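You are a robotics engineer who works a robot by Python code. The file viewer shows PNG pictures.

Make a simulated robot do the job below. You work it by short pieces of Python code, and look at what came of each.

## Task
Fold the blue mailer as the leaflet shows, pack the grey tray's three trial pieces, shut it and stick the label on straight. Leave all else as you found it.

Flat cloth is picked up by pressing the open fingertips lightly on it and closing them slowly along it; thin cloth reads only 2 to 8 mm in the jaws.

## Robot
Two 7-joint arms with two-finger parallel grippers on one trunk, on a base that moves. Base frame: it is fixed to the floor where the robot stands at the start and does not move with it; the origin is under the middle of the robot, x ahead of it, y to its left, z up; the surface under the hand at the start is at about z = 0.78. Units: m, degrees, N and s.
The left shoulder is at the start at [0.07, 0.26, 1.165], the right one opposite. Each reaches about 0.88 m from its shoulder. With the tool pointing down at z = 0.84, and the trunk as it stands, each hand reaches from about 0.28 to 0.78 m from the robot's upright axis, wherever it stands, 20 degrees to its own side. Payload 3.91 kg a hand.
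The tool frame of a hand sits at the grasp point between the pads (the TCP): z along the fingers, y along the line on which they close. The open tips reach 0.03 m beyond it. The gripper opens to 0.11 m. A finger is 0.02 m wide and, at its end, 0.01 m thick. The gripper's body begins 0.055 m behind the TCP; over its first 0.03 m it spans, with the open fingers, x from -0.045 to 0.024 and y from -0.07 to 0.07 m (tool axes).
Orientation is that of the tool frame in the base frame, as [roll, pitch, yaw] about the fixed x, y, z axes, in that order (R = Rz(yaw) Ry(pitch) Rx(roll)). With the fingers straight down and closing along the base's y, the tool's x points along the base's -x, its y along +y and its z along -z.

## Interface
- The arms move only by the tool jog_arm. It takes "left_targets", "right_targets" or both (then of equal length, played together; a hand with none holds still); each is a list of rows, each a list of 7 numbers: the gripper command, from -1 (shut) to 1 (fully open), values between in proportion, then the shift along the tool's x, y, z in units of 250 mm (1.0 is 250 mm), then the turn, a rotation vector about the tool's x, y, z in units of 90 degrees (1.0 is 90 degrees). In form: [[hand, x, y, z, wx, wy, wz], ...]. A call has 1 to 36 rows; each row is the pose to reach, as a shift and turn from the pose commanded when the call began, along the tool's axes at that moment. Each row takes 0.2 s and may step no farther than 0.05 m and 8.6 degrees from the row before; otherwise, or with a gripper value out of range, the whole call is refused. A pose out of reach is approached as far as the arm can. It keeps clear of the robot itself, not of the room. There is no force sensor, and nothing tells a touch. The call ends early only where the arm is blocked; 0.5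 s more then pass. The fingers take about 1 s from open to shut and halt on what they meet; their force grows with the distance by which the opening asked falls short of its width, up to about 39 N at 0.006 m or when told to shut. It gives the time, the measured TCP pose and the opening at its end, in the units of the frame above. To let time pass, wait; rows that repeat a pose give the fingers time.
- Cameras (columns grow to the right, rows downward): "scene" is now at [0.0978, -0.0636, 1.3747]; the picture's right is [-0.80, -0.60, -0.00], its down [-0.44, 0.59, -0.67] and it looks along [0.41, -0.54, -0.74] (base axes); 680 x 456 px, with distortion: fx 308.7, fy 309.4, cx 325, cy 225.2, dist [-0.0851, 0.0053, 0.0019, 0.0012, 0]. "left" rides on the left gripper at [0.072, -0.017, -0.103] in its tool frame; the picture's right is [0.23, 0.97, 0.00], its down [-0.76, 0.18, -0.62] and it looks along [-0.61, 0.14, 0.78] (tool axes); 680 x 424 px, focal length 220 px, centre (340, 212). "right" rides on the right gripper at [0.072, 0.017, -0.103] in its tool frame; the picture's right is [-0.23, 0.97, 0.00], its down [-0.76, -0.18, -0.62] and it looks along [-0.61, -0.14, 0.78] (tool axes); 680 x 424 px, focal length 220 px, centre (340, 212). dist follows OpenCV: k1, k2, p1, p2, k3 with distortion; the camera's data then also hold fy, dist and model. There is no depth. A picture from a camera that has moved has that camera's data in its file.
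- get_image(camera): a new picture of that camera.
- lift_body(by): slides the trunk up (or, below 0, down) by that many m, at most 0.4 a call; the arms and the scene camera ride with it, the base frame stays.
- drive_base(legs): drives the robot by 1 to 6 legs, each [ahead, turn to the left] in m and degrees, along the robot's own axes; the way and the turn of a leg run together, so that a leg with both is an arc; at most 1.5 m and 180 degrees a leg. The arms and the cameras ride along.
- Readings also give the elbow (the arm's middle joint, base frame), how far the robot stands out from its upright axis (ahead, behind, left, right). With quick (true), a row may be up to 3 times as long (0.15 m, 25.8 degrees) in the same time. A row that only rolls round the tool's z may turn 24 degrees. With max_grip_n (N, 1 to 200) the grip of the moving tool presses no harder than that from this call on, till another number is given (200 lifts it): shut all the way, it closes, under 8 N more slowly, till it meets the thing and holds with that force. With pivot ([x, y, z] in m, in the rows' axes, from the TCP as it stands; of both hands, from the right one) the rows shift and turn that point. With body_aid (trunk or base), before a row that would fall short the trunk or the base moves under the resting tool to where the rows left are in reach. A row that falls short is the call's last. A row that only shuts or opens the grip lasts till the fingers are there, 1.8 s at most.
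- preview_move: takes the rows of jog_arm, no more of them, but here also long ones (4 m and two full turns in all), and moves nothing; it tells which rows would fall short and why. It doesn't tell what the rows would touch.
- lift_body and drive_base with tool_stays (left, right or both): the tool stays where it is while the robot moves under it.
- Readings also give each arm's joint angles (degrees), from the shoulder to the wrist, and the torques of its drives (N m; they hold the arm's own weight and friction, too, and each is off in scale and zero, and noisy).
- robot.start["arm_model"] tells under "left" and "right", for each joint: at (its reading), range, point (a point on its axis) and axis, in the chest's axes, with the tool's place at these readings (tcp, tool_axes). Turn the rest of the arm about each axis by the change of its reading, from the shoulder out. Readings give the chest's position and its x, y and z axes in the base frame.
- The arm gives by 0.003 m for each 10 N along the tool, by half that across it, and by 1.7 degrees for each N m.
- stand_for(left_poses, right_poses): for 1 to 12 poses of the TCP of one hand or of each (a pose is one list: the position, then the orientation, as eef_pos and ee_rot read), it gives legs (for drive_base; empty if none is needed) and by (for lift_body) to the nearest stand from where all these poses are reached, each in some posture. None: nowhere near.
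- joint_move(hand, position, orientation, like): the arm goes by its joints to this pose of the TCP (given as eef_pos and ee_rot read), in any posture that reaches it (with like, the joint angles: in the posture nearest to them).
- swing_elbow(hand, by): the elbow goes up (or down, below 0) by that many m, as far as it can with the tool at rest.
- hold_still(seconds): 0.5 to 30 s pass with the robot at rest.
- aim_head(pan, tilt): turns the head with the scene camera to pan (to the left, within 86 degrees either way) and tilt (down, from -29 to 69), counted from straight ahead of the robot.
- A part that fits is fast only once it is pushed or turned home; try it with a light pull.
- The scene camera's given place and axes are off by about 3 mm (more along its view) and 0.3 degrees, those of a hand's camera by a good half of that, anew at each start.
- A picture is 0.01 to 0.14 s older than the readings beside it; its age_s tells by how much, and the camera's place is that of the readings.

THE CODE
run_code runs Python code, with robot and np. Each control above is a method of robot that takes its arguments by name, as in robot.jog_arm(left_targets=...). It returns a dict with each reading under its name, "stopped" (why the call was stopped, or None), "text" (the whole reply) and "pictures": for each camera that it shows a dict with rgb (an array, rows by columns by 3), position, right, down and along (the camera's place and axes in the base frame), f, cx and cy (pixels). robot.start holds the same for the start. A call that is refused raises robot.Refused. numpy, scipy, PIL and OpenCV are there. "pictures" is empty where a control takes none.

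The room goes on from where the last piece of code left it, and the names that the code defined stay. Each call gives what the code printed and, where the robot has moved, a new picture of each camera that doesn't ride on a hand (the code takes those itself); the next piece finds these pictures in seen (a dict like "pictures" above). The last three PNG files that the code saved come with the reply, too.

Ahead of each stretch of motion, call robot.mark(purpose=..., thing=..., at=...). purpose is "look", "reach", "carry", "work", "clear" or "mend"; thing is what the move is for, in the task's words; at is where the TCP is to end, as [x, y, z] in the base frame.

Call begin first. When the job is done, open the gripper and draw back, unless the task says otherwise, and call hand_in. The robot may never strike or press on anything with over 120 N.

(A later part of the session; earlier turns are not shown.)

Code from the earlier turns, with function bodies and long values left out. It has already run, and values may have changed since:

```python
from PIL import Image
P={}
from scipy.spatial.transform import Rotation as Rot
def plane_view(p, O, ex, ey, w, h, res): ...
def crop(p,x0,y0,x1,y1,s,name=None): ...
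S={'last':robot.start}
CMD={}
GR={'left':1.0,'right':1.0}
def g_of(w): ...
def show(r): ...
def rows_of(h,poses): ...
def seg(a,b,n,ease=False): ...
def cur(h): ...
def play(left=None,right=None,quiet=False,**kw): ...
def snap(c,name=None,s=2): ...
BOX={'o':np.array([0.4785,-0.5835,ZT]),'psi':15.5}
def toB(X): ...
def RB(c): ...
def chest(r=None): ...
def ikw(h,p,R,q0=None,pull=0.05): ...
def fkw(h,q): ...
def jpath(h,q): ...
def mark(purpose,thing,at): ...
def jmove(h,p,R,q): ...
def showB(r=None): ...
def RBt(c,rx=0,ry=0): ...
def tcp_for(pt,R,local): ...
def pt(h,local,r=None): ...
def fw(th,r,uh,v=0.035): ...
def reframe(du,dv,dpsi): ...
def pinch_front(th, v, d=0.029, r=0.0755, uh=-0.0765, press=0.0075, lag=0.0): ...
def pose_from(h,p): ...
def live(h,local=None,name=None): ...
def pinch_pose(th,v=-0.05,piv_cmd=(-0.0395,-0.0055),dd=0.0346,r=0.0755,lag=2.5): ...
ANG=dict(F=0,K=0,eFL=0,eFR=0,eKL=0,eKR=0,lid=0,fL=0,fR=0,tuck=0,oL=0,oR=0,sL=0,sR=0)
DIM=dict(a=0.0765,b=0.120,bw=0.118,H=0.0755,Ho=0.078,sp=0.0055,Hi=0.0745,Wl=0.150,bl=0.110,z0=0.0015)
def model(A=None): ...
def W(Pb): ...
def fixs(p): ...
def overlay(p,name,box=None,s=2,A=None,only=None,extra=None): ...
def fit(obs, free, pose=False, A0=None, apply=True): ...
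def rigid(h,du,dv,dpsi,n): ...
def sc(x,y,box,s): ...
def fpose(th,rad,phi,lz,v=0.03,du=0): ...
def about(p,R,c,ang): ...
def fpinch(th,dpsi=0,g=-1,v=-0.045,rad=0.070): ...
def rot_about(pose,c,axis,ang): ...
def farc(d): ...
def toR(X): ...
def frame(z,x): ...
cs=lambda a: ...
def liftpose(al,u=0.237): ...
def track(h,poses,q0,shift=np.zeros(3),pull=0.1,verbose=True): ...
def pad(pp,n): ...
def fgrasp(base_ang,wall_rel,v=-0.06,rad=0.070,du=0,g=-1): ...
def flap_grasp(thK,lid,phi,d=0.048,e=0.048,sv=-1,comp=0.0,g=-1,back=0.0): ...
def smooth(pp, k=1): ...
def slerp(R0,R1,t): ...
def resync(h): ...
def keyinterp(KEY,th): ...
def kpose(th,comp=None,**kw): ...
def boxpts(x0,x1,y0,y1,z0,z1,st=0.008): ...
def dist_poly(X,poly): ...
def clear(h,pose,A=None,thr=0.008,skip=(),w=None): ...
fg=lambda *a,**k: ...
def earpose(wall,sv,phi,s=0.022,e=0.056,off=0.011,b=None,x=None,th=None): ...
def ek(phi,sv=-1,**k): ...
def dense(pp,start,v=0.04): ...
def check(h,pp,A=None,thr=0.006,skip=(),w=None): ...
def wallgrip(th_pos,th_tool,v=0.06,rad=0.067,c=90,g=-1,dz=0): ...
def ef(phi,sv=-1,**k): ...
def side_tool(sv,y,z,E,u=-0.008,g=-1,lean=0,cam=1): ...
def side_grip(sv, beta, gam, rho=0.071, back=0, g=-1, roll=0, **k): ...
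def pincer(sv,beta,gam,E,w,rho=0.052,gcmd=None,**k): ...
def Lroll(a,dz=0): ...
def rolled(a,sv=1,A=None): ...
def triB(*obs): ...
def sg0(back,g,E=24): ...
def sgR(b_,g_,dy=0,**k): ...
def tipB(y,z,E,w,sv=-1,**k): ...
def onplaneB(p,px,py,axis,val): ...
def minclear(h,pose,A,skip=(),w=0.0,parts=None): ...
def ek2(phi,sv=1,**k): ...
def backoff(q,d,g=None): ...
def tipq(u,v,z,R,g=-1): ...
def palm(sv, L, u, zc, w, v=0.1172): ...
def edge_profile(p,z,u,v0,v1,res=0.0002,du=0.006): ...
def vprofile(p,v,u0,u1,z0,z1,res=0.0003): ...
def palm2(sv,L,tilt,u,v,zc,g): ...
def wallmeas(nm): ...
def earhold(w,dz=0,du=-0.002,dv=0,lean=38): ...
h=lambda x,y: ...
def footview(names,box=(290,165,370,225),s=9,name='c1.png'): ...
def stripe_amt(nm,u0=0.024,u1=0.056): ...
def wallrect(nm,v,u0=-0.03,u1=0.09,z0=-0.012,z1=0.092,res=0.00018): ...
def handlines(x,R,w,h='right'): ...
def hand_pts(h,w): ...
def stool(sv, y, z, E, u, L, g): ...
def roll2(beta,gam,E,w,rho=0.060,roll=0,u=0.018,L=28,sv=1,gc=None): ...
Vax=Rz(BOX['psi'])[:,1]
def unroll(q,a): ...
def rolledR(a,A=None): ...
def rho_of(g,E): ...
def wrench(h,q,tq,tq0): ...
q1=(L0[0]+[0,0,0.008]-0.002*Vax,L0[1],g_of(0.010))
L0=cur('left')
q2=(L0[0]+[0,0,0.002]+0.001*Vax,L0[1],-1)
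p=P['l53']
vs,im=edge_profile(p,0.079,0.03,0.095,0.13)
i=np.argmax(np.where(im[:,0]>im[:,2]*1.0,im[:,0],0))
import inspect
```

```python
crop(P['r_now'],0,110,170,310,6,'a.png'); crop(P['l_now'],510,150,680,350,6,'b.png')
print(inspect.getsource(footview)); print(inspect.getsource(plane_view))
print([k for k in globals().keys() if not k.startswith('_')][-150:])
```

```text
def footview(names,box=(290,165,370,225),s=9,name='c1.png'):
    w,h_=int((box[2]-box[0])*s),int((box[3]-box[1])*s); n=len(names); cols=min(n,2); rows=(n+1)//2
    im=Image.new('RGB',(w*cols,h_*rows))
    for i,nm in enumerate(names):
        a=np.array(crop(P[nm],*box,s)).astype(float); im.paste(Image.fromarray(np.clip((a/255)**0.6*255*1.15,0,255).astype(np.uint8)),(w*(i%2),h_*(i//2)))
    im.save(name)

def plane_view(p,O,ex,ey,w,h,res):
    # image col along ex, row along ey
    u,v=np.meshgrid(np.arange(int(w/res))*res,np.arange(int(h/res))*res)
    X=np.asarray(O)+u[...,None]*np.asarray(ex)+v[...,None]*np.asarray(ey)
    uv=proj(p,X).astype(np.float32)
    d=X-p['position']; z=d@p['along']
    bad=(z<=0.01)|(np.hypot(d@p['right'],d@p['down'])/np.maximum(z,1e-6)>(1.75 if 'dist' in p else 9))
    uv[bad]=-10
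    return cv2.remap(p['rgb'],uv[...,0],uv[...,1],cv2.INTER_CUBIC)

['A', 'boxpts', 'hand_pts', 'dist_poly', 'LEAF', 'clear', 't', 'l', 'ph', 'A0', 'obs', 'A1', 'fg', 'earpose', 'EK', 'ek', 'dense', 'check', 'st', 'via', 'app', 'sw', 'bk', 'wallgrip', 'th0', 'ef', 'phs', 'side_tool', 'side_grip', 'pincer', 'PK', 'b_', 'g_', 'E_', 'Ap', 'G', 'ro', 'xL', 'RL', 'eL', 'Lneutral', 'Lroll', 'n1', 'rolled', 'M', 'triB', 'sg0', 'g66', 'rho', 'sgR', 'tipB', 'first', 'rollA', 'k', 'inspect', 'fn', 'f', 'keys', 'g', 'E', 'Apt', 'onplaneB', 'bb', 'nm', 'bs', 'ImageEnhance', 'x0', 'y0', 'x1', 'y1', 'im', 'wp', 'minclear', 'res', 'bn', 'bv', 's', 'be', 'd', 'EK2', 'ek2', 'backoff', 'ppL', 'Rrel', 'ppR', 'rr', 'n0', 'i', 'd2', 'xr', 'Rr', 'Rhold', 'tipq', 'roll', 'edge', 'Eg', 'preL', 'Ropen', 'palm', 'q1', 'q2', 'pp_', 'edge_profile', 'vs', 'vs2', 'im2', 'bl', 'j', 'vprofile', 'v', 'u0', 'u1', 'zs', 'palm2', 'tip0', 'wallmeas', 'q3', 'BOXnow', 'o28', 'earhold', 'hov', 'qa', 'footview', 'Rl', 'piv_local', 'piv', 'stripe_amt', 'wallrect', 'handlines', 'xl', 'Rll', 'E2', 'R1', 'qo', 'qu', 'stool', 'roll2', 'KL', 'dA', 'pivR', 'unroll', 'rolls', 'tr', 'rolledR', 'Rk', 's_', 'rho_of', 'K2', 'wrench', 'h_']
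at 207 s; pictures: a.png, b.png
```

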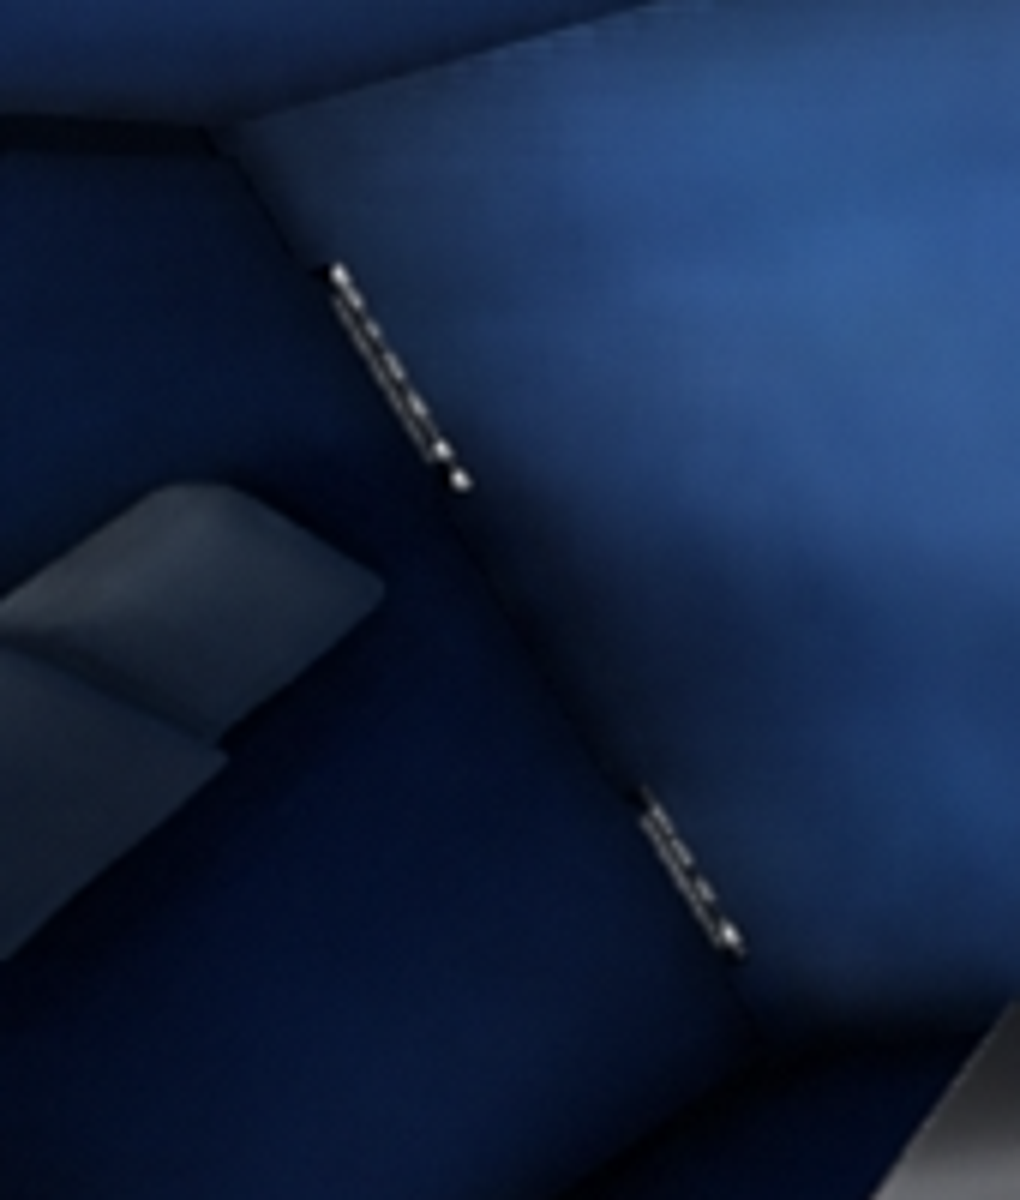

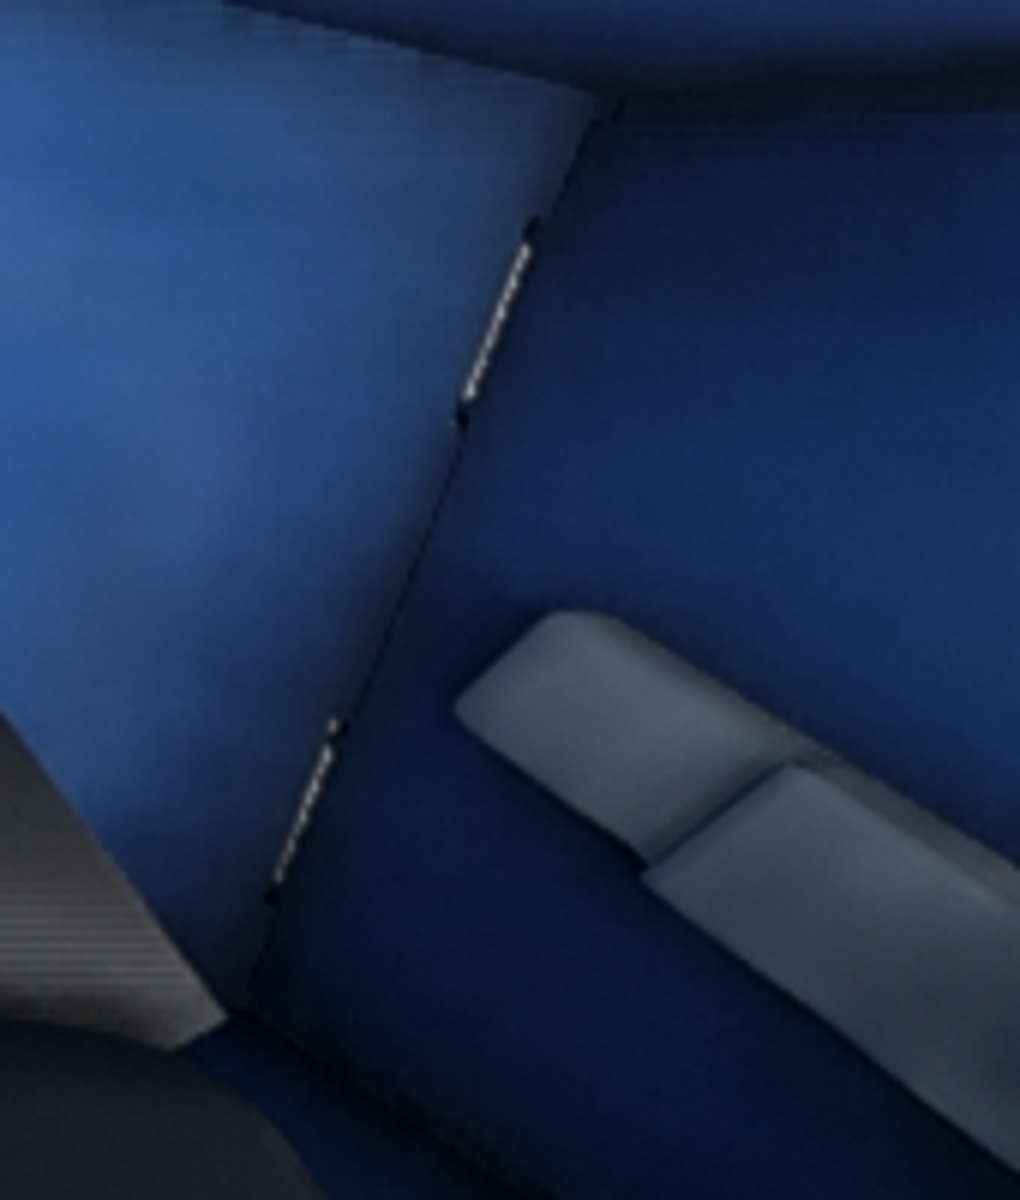

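```python
c0=cur('left')
for z in (0.0245,0.024,0.023):
    q=stool(1,0.1145,z,94.5,0.018,28,-1); print(z,np.round((q[0]-c0[0])*1000,2),np.degrees(Rot.from_matrix(q[1]@c0[1].T).magnitude()))
tq0=S['last']['left_joint torques']
x,R=pose_from('left',P['l_now'])
# lowest points of palm / protrusion
for nm,l in (('palm -x edge',[-0.024,0,-0.055]),('protr',[-0.04,0,-0.059]),('tip',[-0.01,0,0.03])):
    print(nm,np.round(toB(x+R@np.array(l))*1000,1))
```

```text
0.0245 [0. 0. 0.] 0.0
0.024 [ 0.   0.  -0.5] 0.0
0.023 [ 0.   0.  -1.5] 0.0
palm -x edge [-38.8 111.3  93.4]
protr [-54.8 111.6  89.4]
tip [ 13.8 113.2  25.2]
at 207 s; pictures: none, as the robot has not moved
```

```python
qd=stool(1,0.1145,-0.001,94.5,0.018,28,-1)
mark('work','left inner wall: press its top down so the tabs click into the slots',qd[0])
r=play(left=seg(cur('left'),qd,7)+[qd],max_grip_n=12)
showB()
x,R=live('left',[-0.04,0,-0.059],name='l_p1')
wrench('left',r['left_joint angles'],r['left_joint torques'],tq0)
snap('right','r_p1')
im=Image.new('RGB',(1400,900))
for i,nm in enumerate(['r_now','r_p1']): im.paste(crop(P[nm],40,140,140,280,6.4),(700*i,0))
im.save('a.png')
```

```text
t 208.9 stopped None
  left [0.4118, -0.5076, 0.8236] [-176.6, -26.3, 14.3] w 0.0114 err mm [-2.8  0.  15.3] deg [-1.9  1.2 -0.2]
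     q [81.2, 7.8, -119.8, 102.7, -68.3, -40.6, 8.4] tq [8.49, -5.52, 0.81, -0.39, 1.8, 1.22, -0.08] elb [0.3218, -0.3454, 1.182]
  right [0.4526, -0.7406, 0.833] [180.0, -20.4, 16.1] w 0.0094 err mm [-1.7  0.9  3.2] deg [-0.   0.1 -0. ]
     q [83.7, 16.2, -119.6, 108.7, -60.6, -35.6, -3.0] tq [16.95, -1.66, 5.35, 4.21, 0.77, 1.28, -0.05] elb [0.4619, -0.9511, 1.1993]
  base [-0.0445, -0.7252, 13.4] chest [-0.0478, -0.7245, 1.2536] out [0.534, 0.284, 0.354, 0.41]
  B left tcp [  8.8 113.   43.6] tip [ 22.1 114.4  16.8] errB [-2.7  0.8 15.3] w 0.0114
  B right tcp [ -16.9 -122.1   53. ] tip [  -6.4 -122.2   24.9] errB [-1.3  1.4  3.2] w 0.0094
  live left tcp [  9.2 113.   43. ] err [-2.2  0.8 14.7] [-1.4  1.9 -0.4] ('pt', array([-52.7, 111.7,  78.3]))
force on hand (box axes) [ 1.4 12.  42.1] moment about tip [-2.07  2.85 -1.07] res [ 0.2 -0.1 -0.1  0.   0.   0.   0. ]
at 209 s; pictures: scene, l_p1.png, r_p1.png, a.png
```

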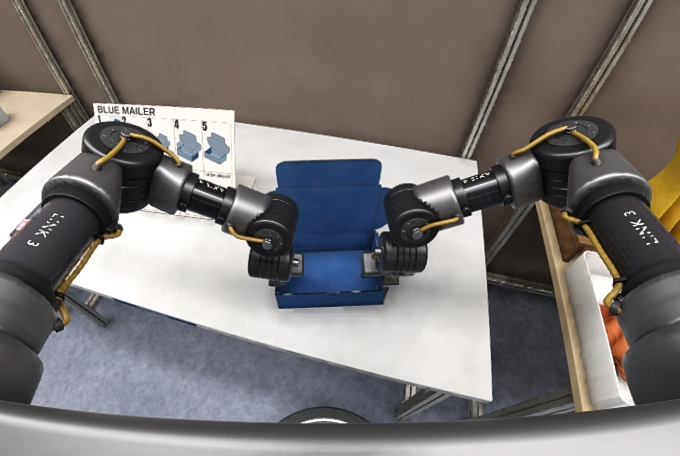

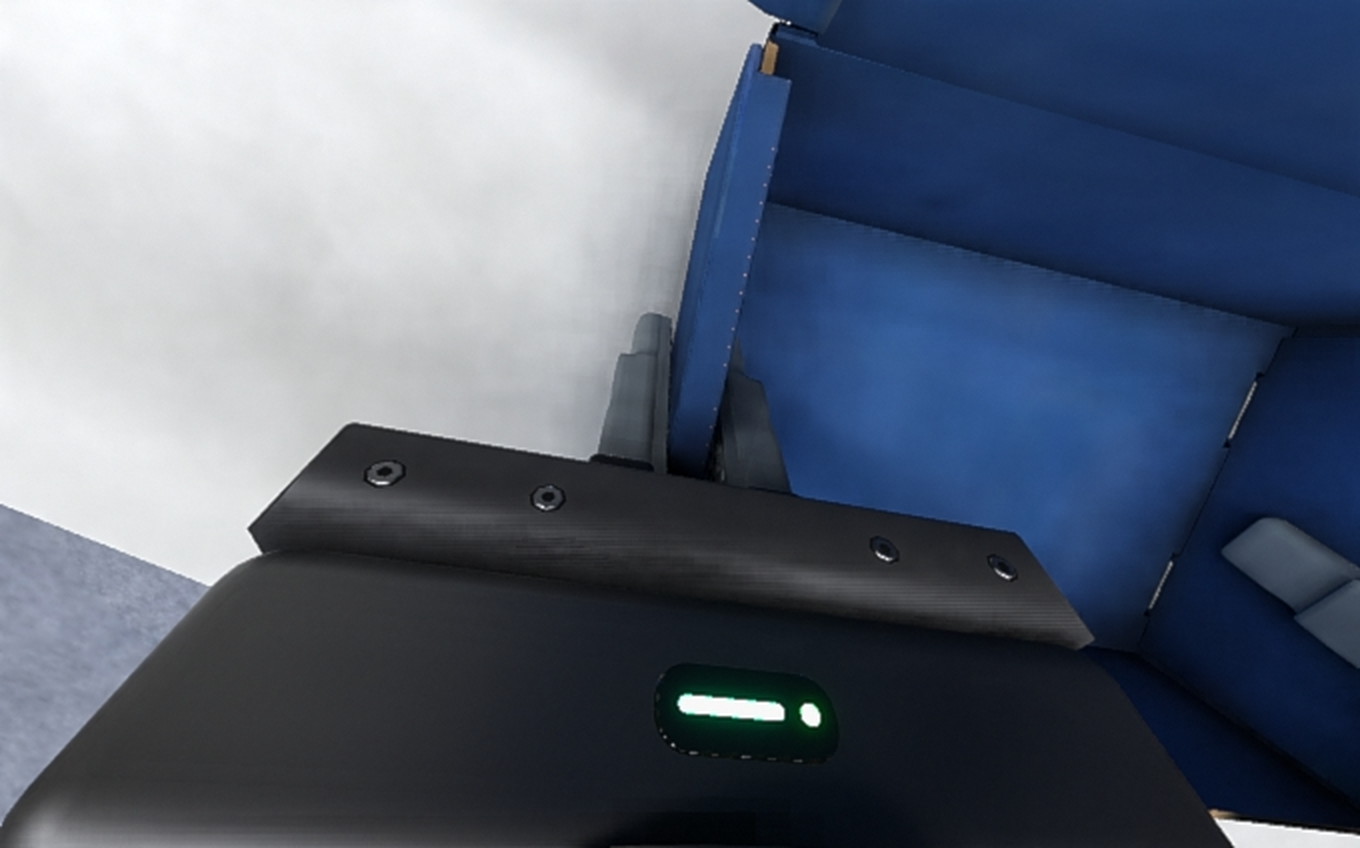

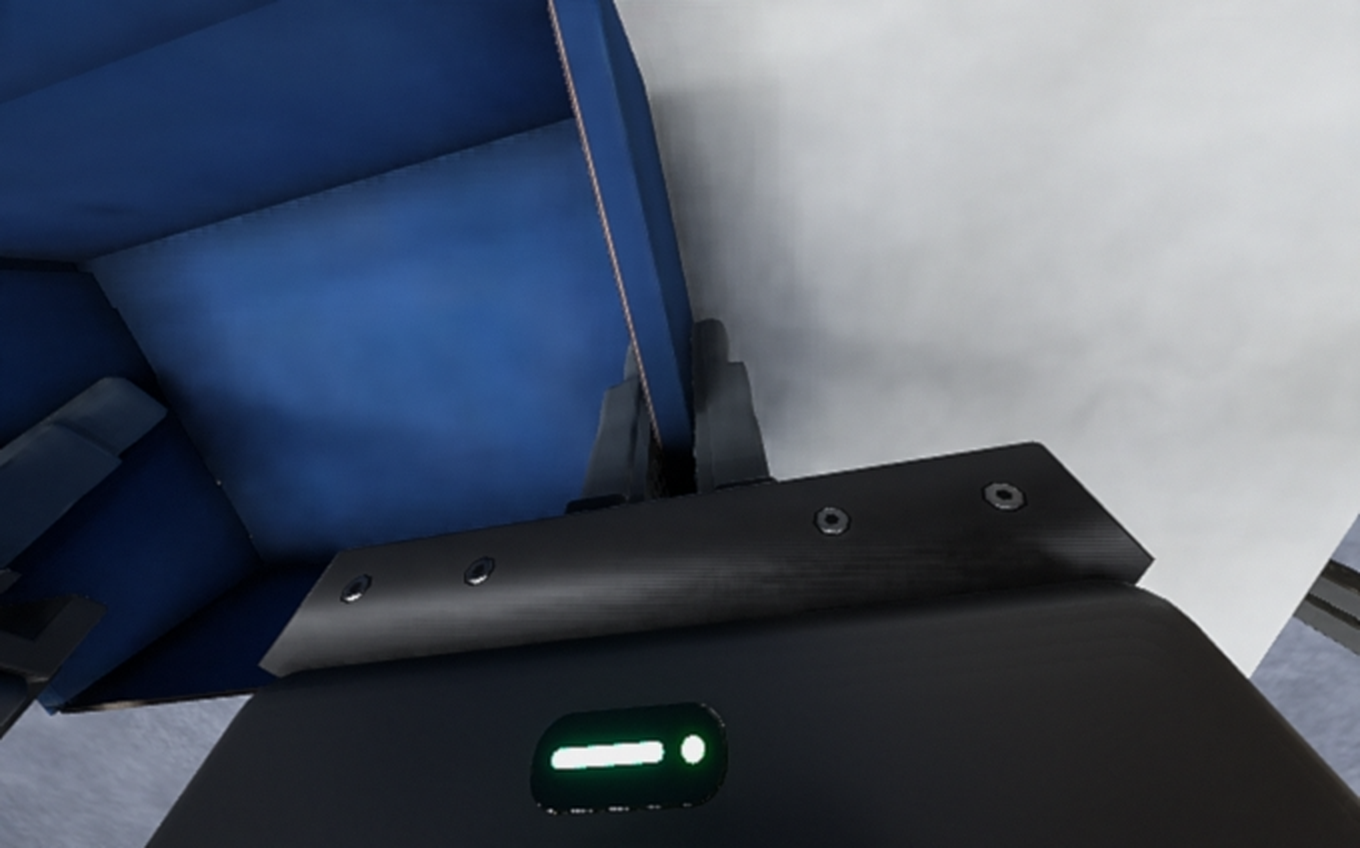

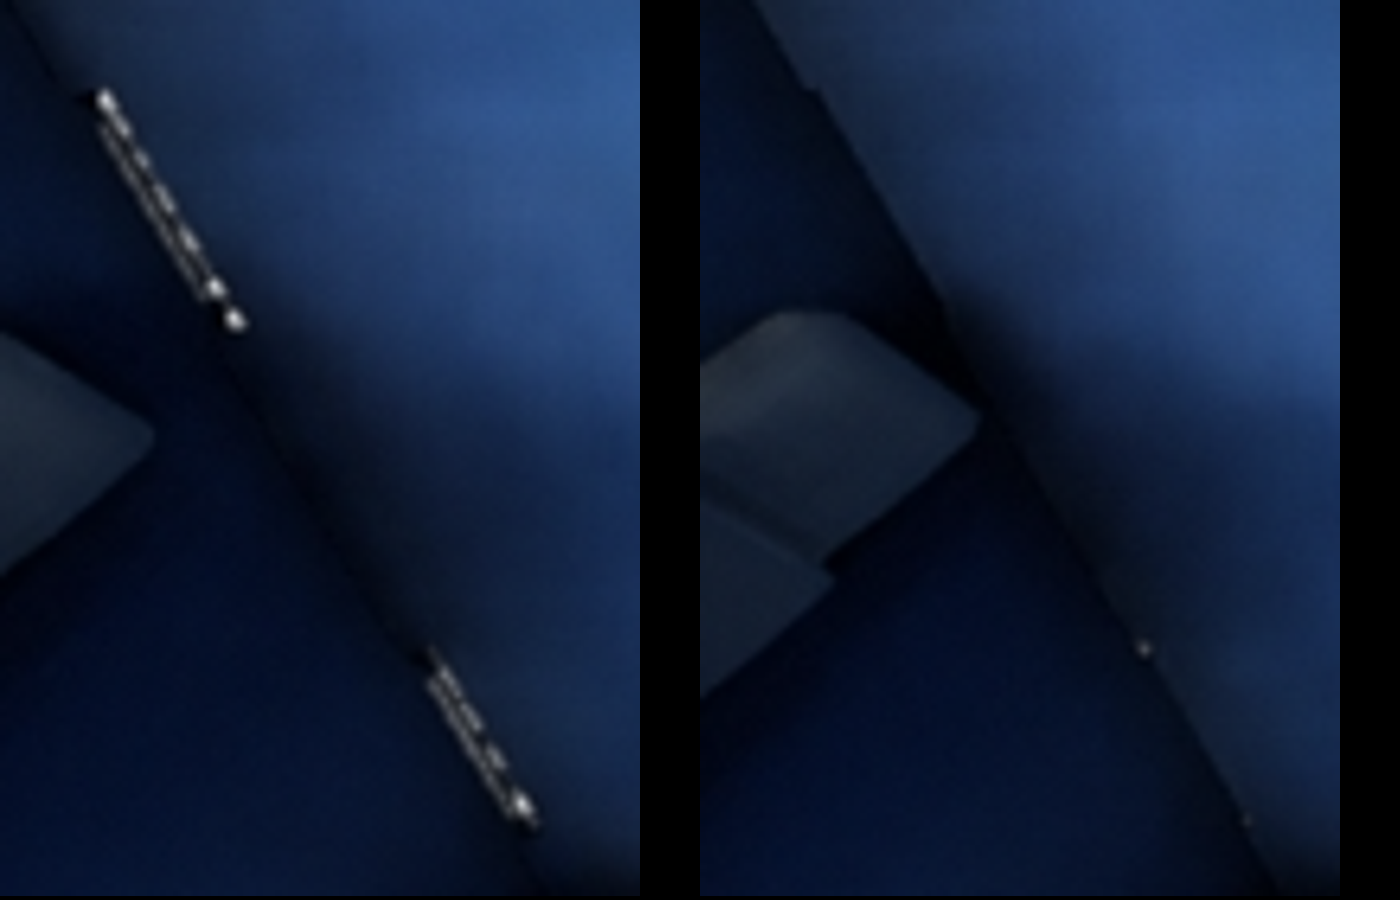

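```python
mark('work','left inner wall: press it out against the ears with its top held down',qd[0])
r=play(left=[qd]*4,max_grip_n=200)
x,R=live('left',[-0.04,0,-0.059],name='l_p2')
wrench('left',r['left_joint angles'],r['left_joint torques'],tq0)
P['r_p2']=snap('right')
def tabcmp(names,box=(40,140,140,280),s=4.6,name='a.png'):
    w=int((box[2]-box[0])*s); im=Image.new('RGB',(w*len(names),int((box[3]-box[1])*s)))
    for i,nm in enumerate(names):
        a=np.array(crop(P[nm],*box,s)).astype(float); im.paste(Image.fromarray(np.clip((a/255)**0.6*255*1.1,0,255).astype(np.uint8)),(w*i,0))
    im.save(name)
tabcmp(['r_now','r_p1','r_p2'])
```

```text
t 209.9 stopped None
  left [0.4117, -0.5077, 0.8233] [-178.1, -26.0, 15.4] w 0.0094 err mm [-2.9 -0.1 15. ] deg [-3.2  1.1  0.2]
     q [81.2, 8.6, -119.5, 103.2, -67.1, -40.7, 8.0] tq [9.77, -7.57, 1.83, -0.31, 1.3, 0.47, -0.33] elb [0.3199, -0.3388, 1.1832]
  right [0.4526, -0.7405, 0.833] [179.9, -20.4, 16.1] w 0.0094 err mm [-1.7  1.   3.2] deg [-0.1  0.1 -0.1]
     q [83.7, 16.2, -119.6, 108.8, -60.7, -35.6, -2.8] tq [16.98, -2.05, 5.59, 4.26, 0.93, 1.0, -0.07] elb [0.4625, -0.9556, 1.1993]
  base [-0.0446, -0.7252, 13.4] chest [-0.0472, -0.7234, 1.2535] out [0.534, 0.284, 0.36, 0.409]
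  live left tcp [  7.9 112.2  44.1] err [-3.5  0.  15.8] [-2.8  2.   0. ] ('pt', array([-53.8, 111.2,  79.6]))
force on hand (box axes) [ 3.4 16.9 38.8] moment about tip [-3.57  3.75 -1.54] res [-0.  0.  0. -0. -0. -0. -0.]
at 210 s; pictures: scene, l_p2.png, a.png
```

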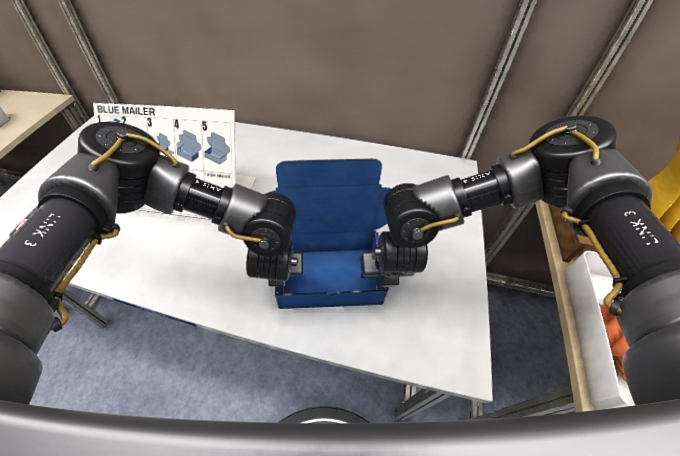

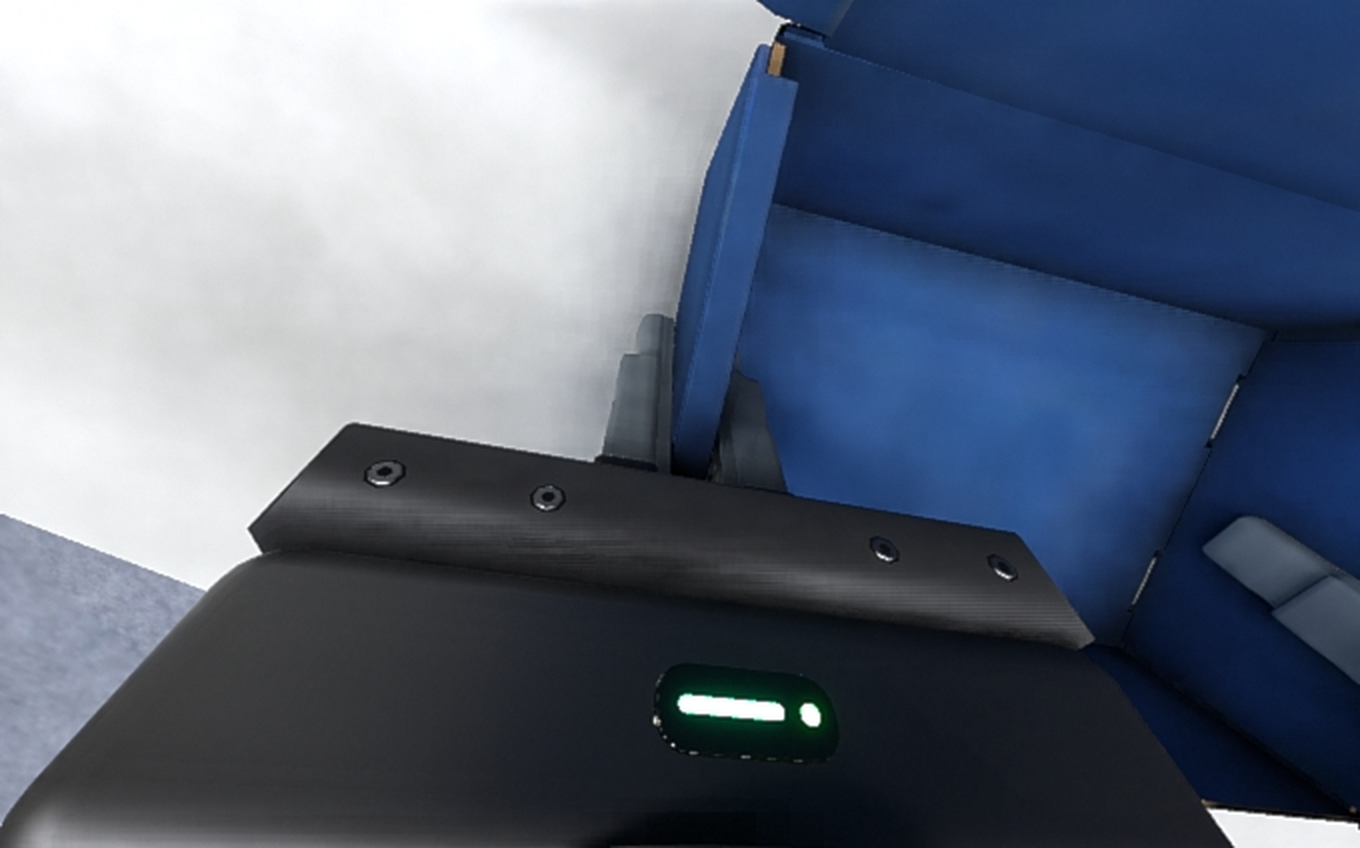

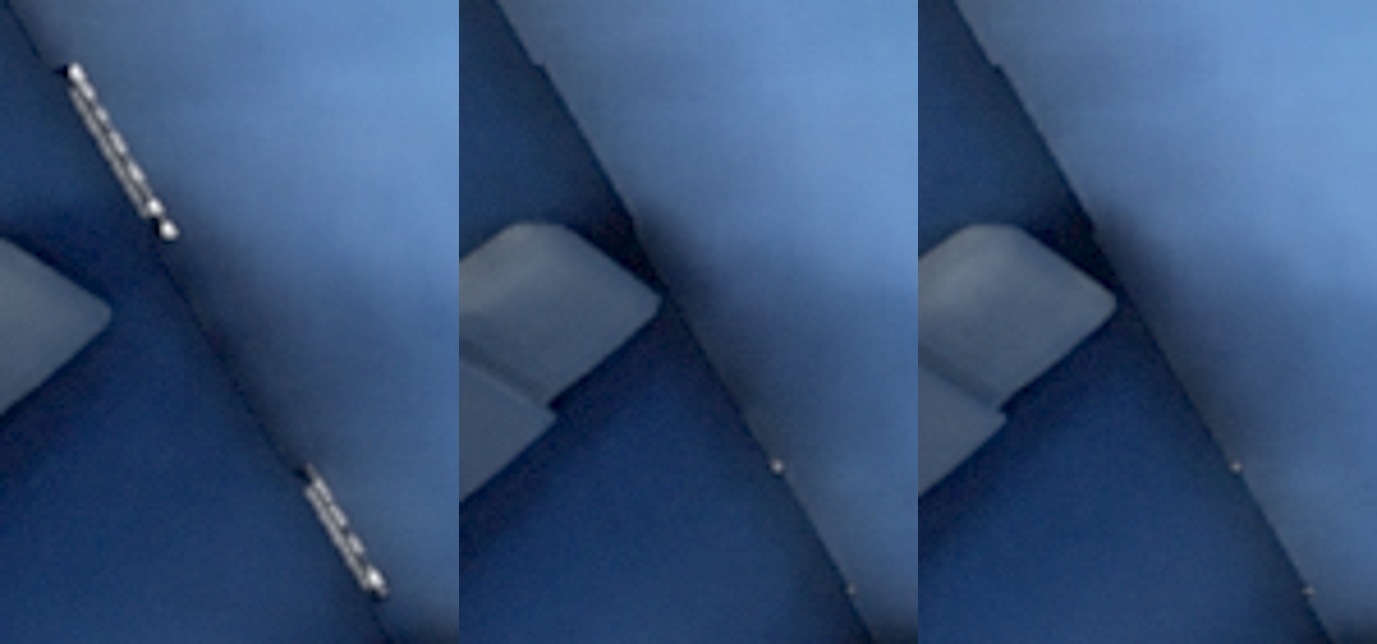

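```python
print(list(P.keys()))
tabcmp(['r_now'],box=(45,145,90,200),s=18,name='a.png')
tabcmp(['l_now','l_p2'],box=(560,175,630,235),s=10,name='b.png')
print(DIM)
```

```text
['scene', 'left', 'right', 's1', 's2', 'l2', 'r2', 's3', 's4', 'l4', 'l5', 'r5', 'r6', 'r7', 'r8', 'r9', 's9', 'l9', 'last_right', 'last_left', 'r10', 'r11', 'r12', 'r13', 'r14', 'r15', 'r16', 'r17', 'r18', 'l20', 'r21', 'r22', 'n_scene', 'n_left', 'n_right', 'r23', 's23', 'r24', 's24', 'r25', 'l25', 's25', 'r26', 'l26', 's26', 'r27', 'l27', 's27', 'r28', 'l28', 's28', 'r29', 's29', 'r30', 's30', 'r31', 's31', 'l31', 'r32', 'r33', 's33', 'r34', 's34', 'r35', 's35', 'l35', 'r36', 's36', 'l36', 's37', 'l37', 'r38', 's38', 'l38', 'r39', 'l39', 's39', 'r40', 'l40', 's40', 'l41', 'r41', 'r42', 'l42', 'r43', 'l43', 'l43_0', 'l43_1', 'l43_2', 's43', 'r44', 'l44', 'r45', 'l45', 'r46', 'l46', 's46', 'r47', 'l47', 's47', 'r48', 'l48', 's48', 'r49', 'l49', 's49', 'l50', 'l51', 'r51', 's51', 'l52', 'r52', 'l53', 'r53', 'l_now', 's_now', 'r_now', 'l_p1', 'r_p1', 'l_p2', 'r_p2']
{'a': 0.0765, 'b': 0.12, 'bw': 0.118, 'H': 0.0755, 'Ho': 0.076, 'sp': 0.00625, 'Hi': 0.0725, 'Wl': 0.15, 'bl': 0.11, 'z0': 0.0015}
at 210 s; pictures: a.png, b.png
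```

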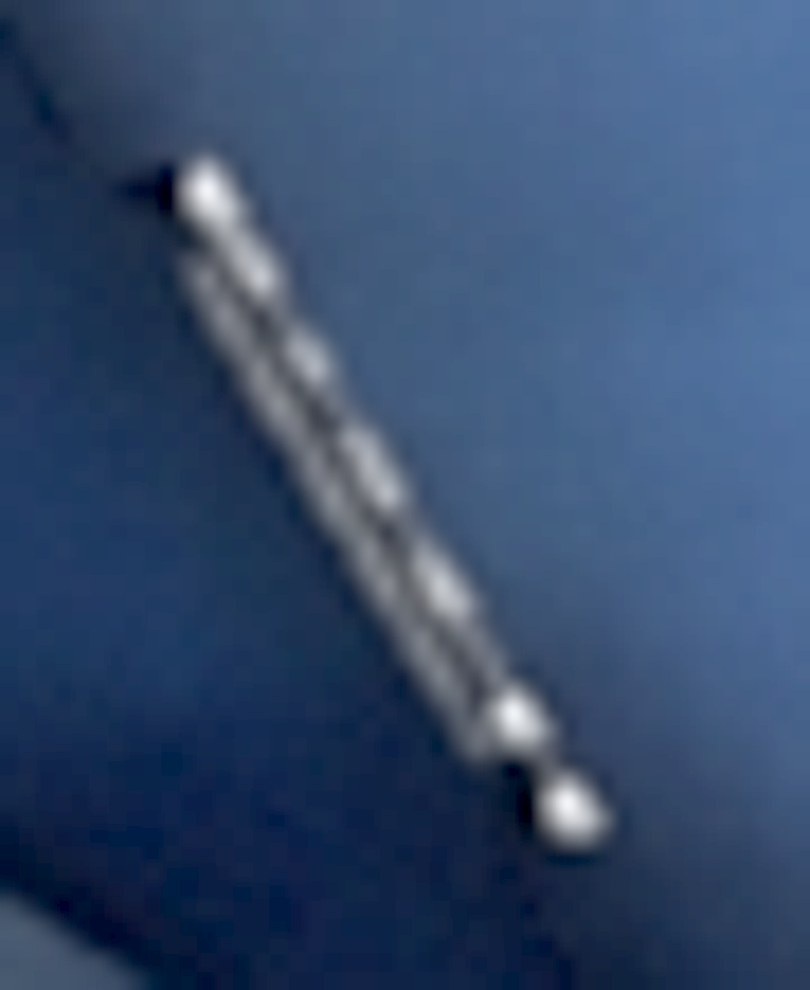

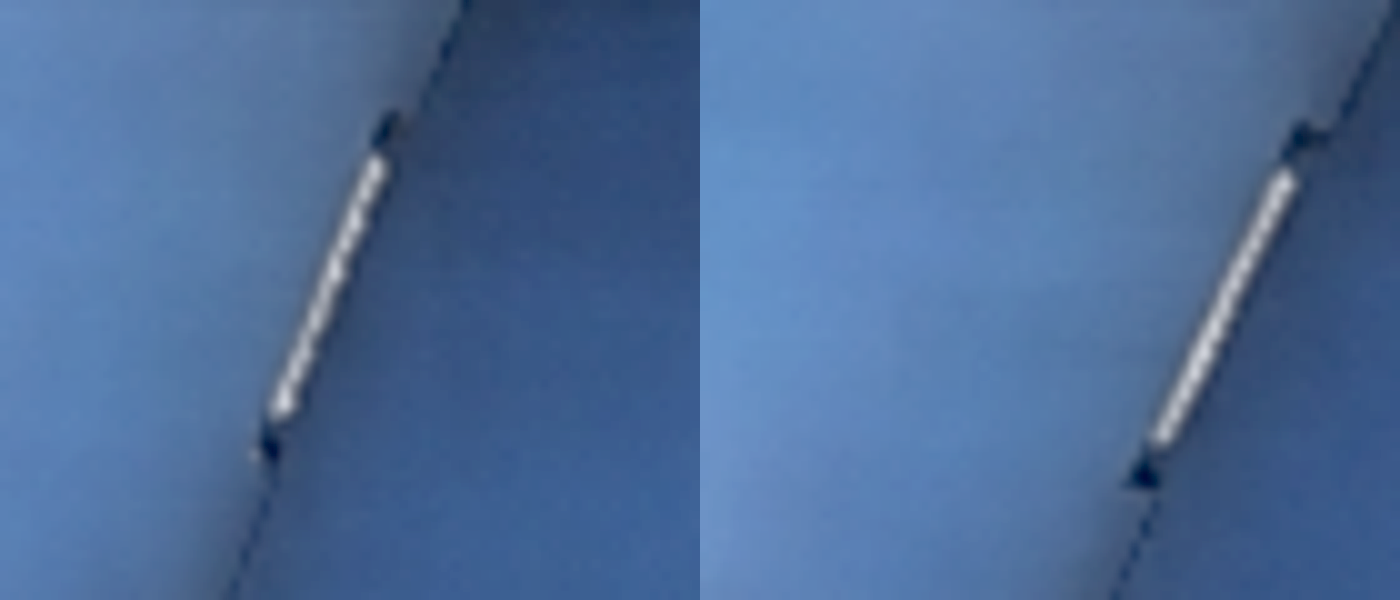

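```python
qe=stool(1,0.1150,0.0085,94.5,0.018,28,-1)
mark('work','left inner wall: ease the press so its foot slides out to the slots',qe[0])
r=play(left=seg(cur('left'),qe,4)+[qe])
x,R=live('left',[-0.04,0,-0.059],name='l_p3')
wrench('left',r['left_joint angles'],r['left_joint torques'],tq0)
P['r_p3']=snap('right')
tabcmp(['r_now','r_p2','r_p3'])
```

```text
t 211.0 stopped None
  left [0.4121, -0.5077, 0.8234] [-178.2, -26.0, 15.3] w 0.0092 err mm [-2.4 -0.6  5.6] deg [-3.3  1.1  0. ]
     q [81.2, 8.8, -119.4, 103.7, -67.3, -40.9, 8.3] tq [23.85, -2.46, 5.77, 0.33, -0.36, -1.67, -0.44] elb [0.3199, -0.3388, 1.1832]
  right [0.4526, -0.7408, 0.833] [180.0, -20.4, 16.0] w 0.0094 err mm [-1.7  0.7  3.2] deg [-0.   0.1 -0.1]
     q [83.8, 16.2, -119.6, 109.2, -61.0, -35.8, -2.3] tq [18.64, -1.63, 4.37, 2.67, 0.52, 0.25, -0.22] elb [0.4591, -0.9535, 1.2007]
  base [-0.0446, -0.7253, 13.4] chest [-0.0448, -0.7241, 1.2542] out [0.534, 0.284, 0.361, 0.41]
  live left tcp [  8.4 112.   44.1] err [-3.1 -0.7  6.4] [-2.9  2.  -0. ] ('pt', array([-53.4, 111.2,  79.6]))
force on hand (box axes) [2.2 0.5 5.1] moment about tip [-0.01  2.39  0.28] res [ 0.2 -0.1 -0.2  0.   0.   0.   0. ]
at 211 s; pictures: scene, l_p3.png, a.png
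```

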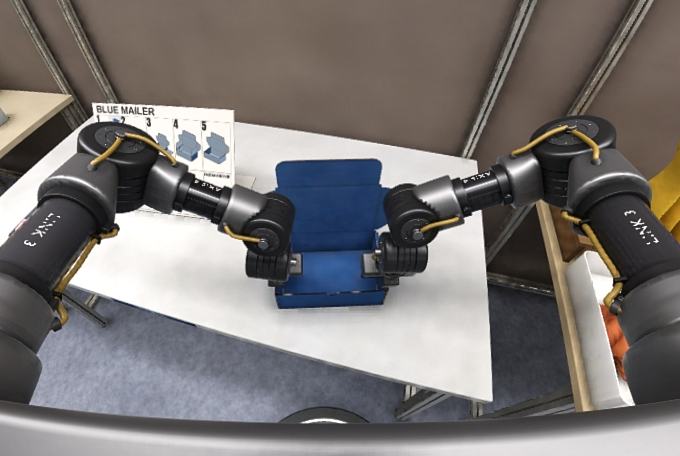

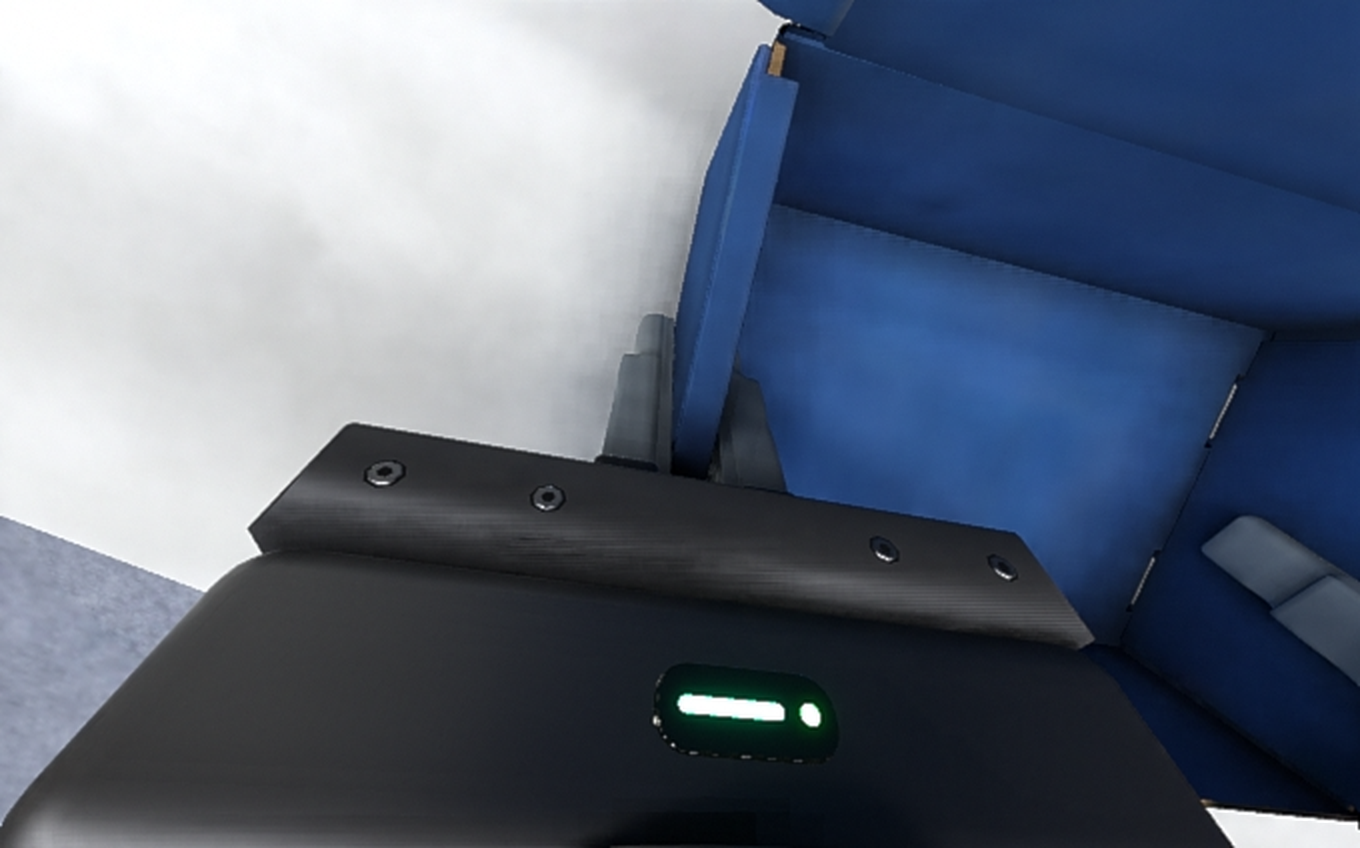

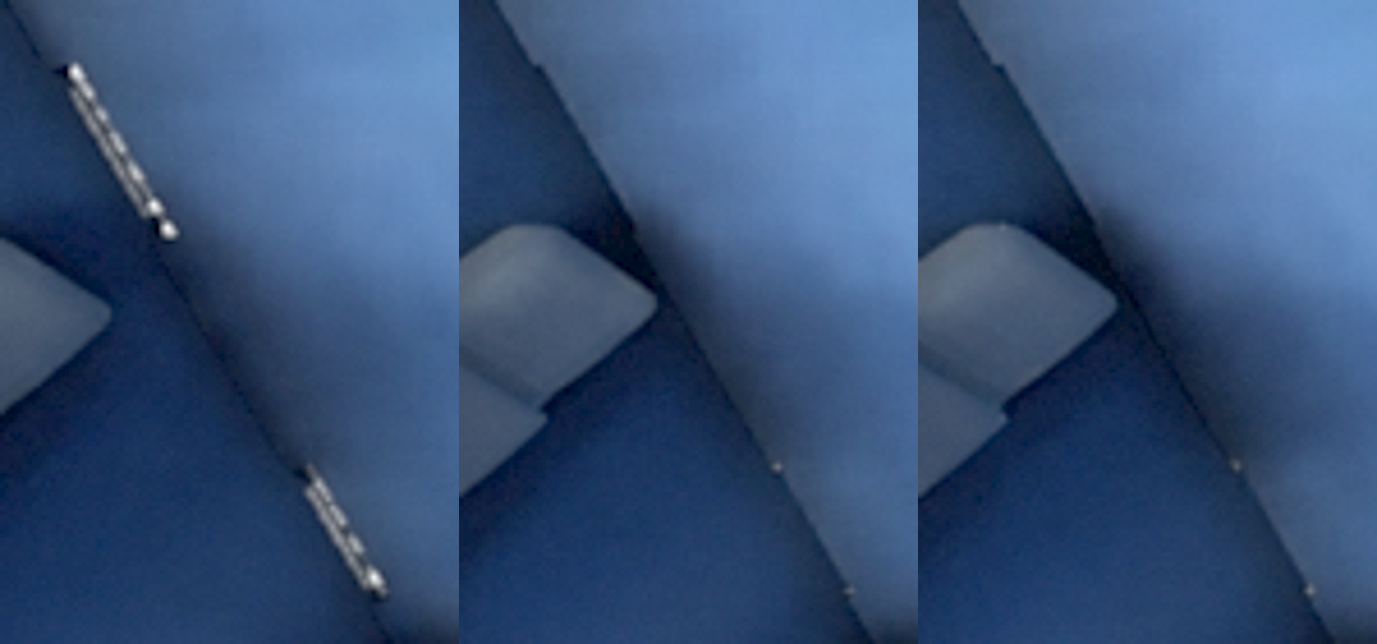

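```python
names=['r39','r40','r41','r42','r43','r44','r45','r46','r47','r48','r49','r51']
im=Image.new('RGB',(4*340,3*400))
from PIL import ImageDraw
for i,nm in enumerate(names):
    c=crop(P[nm],230,0,400,200,2); d=ImageDraw.Draw(c); 
    x,R=pose_from('right',P[nm]); d.text((4,4),nm+' '+str(np.round(toB(x)*1000)),fill=(255,255,0)); im.paste(c,(340*(i%4),400*(i//4)))
im.save('a.png')
names=['l39','l40','l41','l42','l43','l44','l45','l46','l47','l48','l49','l50']
im=Image.new('RGB',(4*340,3*212))
for i,nm in enumerate(names):
    c=crop(P[nm],0,0,680,424,0.5); d=ImageDraw.Draw(c); d.text((4,4),nm,fill=(255,255,0)); im.paste(c,(340*(i%4),212*(i//4)))
im.save('b.png')
```

```text
at 211 s; pictures: a.png, b.png
```

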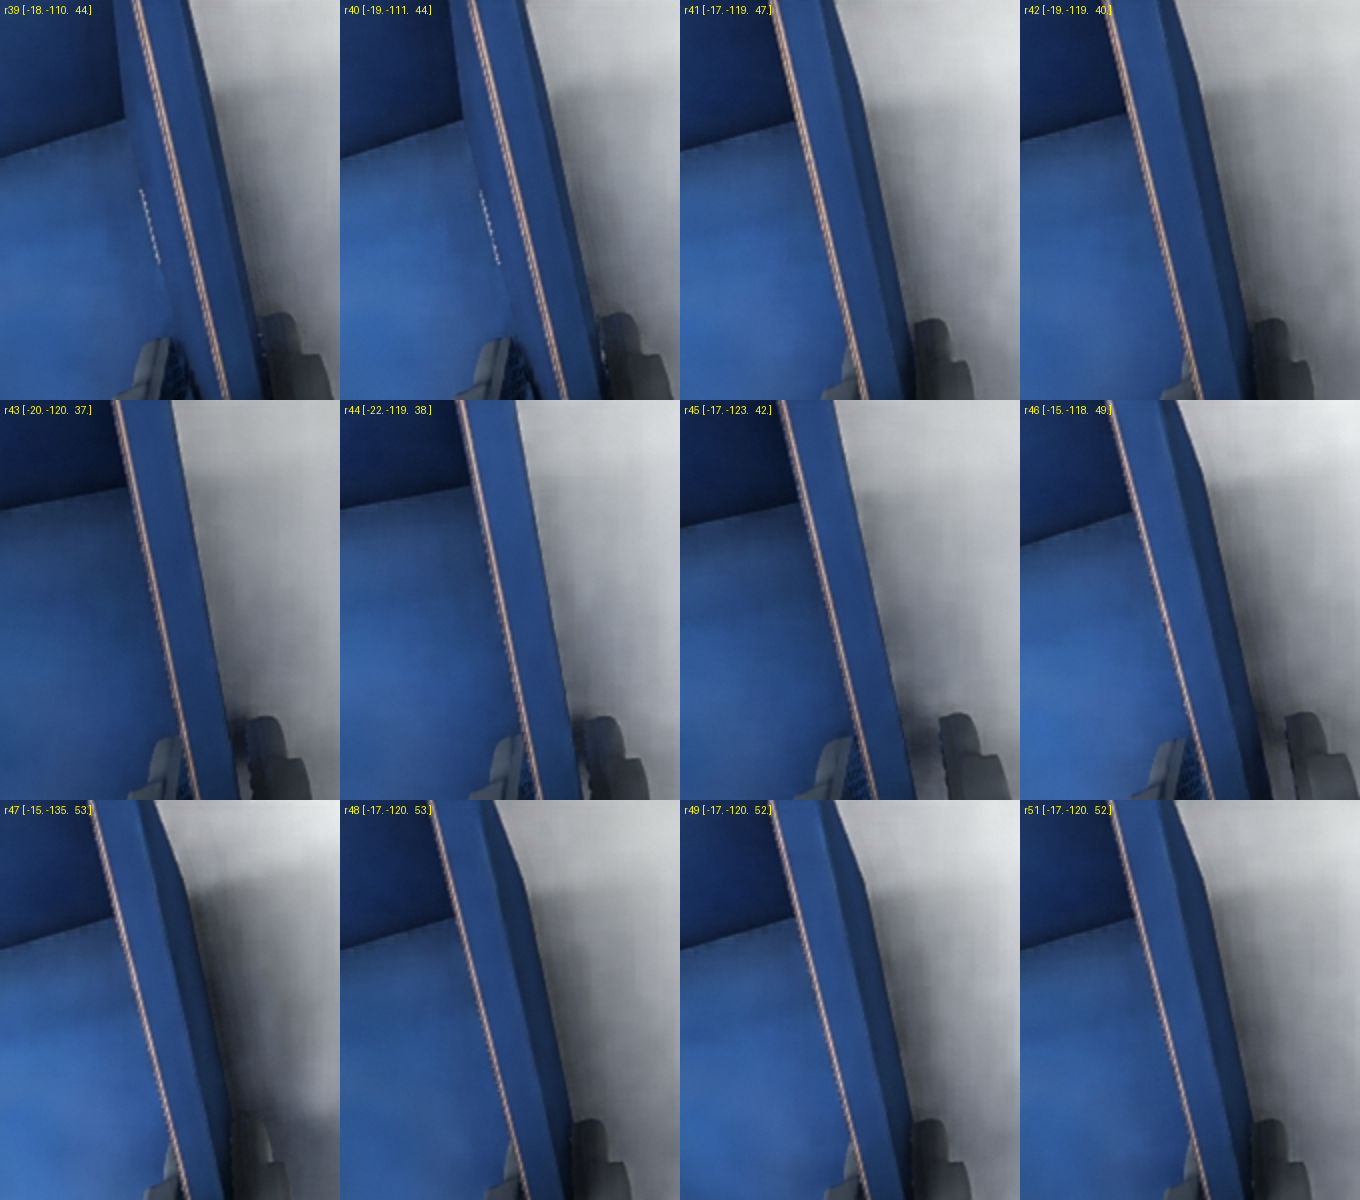

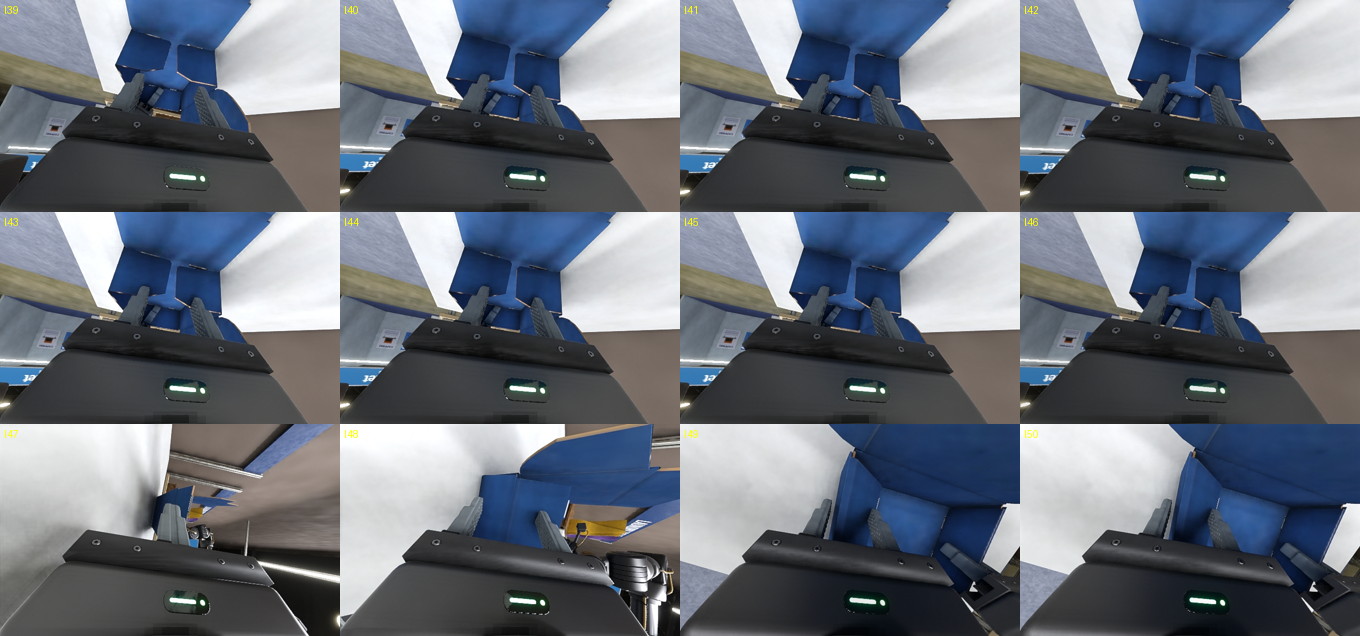

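```python
c0=cur('right')
qa=stool(-1,0.1232,0.0215,92,0.018,28,g_of(0.022))
qb=stool(-1,0.1232,-0.001,92,0.018,28,-1)
for q in (c0,qa,qb):
    print(np.round(toB(q[0])*1000,1),np.round(toB(q[0]+q[1]@np.array([-0.04,0,-0.059]))*1000,1),np.round(toB(q[0]+q[1]@np.array([-0.024,0,-0.055]))*1000,1))
print(robot.preview_move(right_targets=rows_of('right',[qa,qb]))['text'])
```

```text
[ -15.5 -123.5   49.8] [ -73.7 -123.5   91.1] [ -57.3 -123.5   92.9]
[  11.4 -122.2   50.8] [ -51.6 -121.    84.1] [ -35.6 -120.9   88.1]
[  11.4 -122.2   28.3] [ -51.6 -121.    61.6] [ -35.6 -120.9   65.6]
every row is in reach
at 211 s; pictures: scene
```

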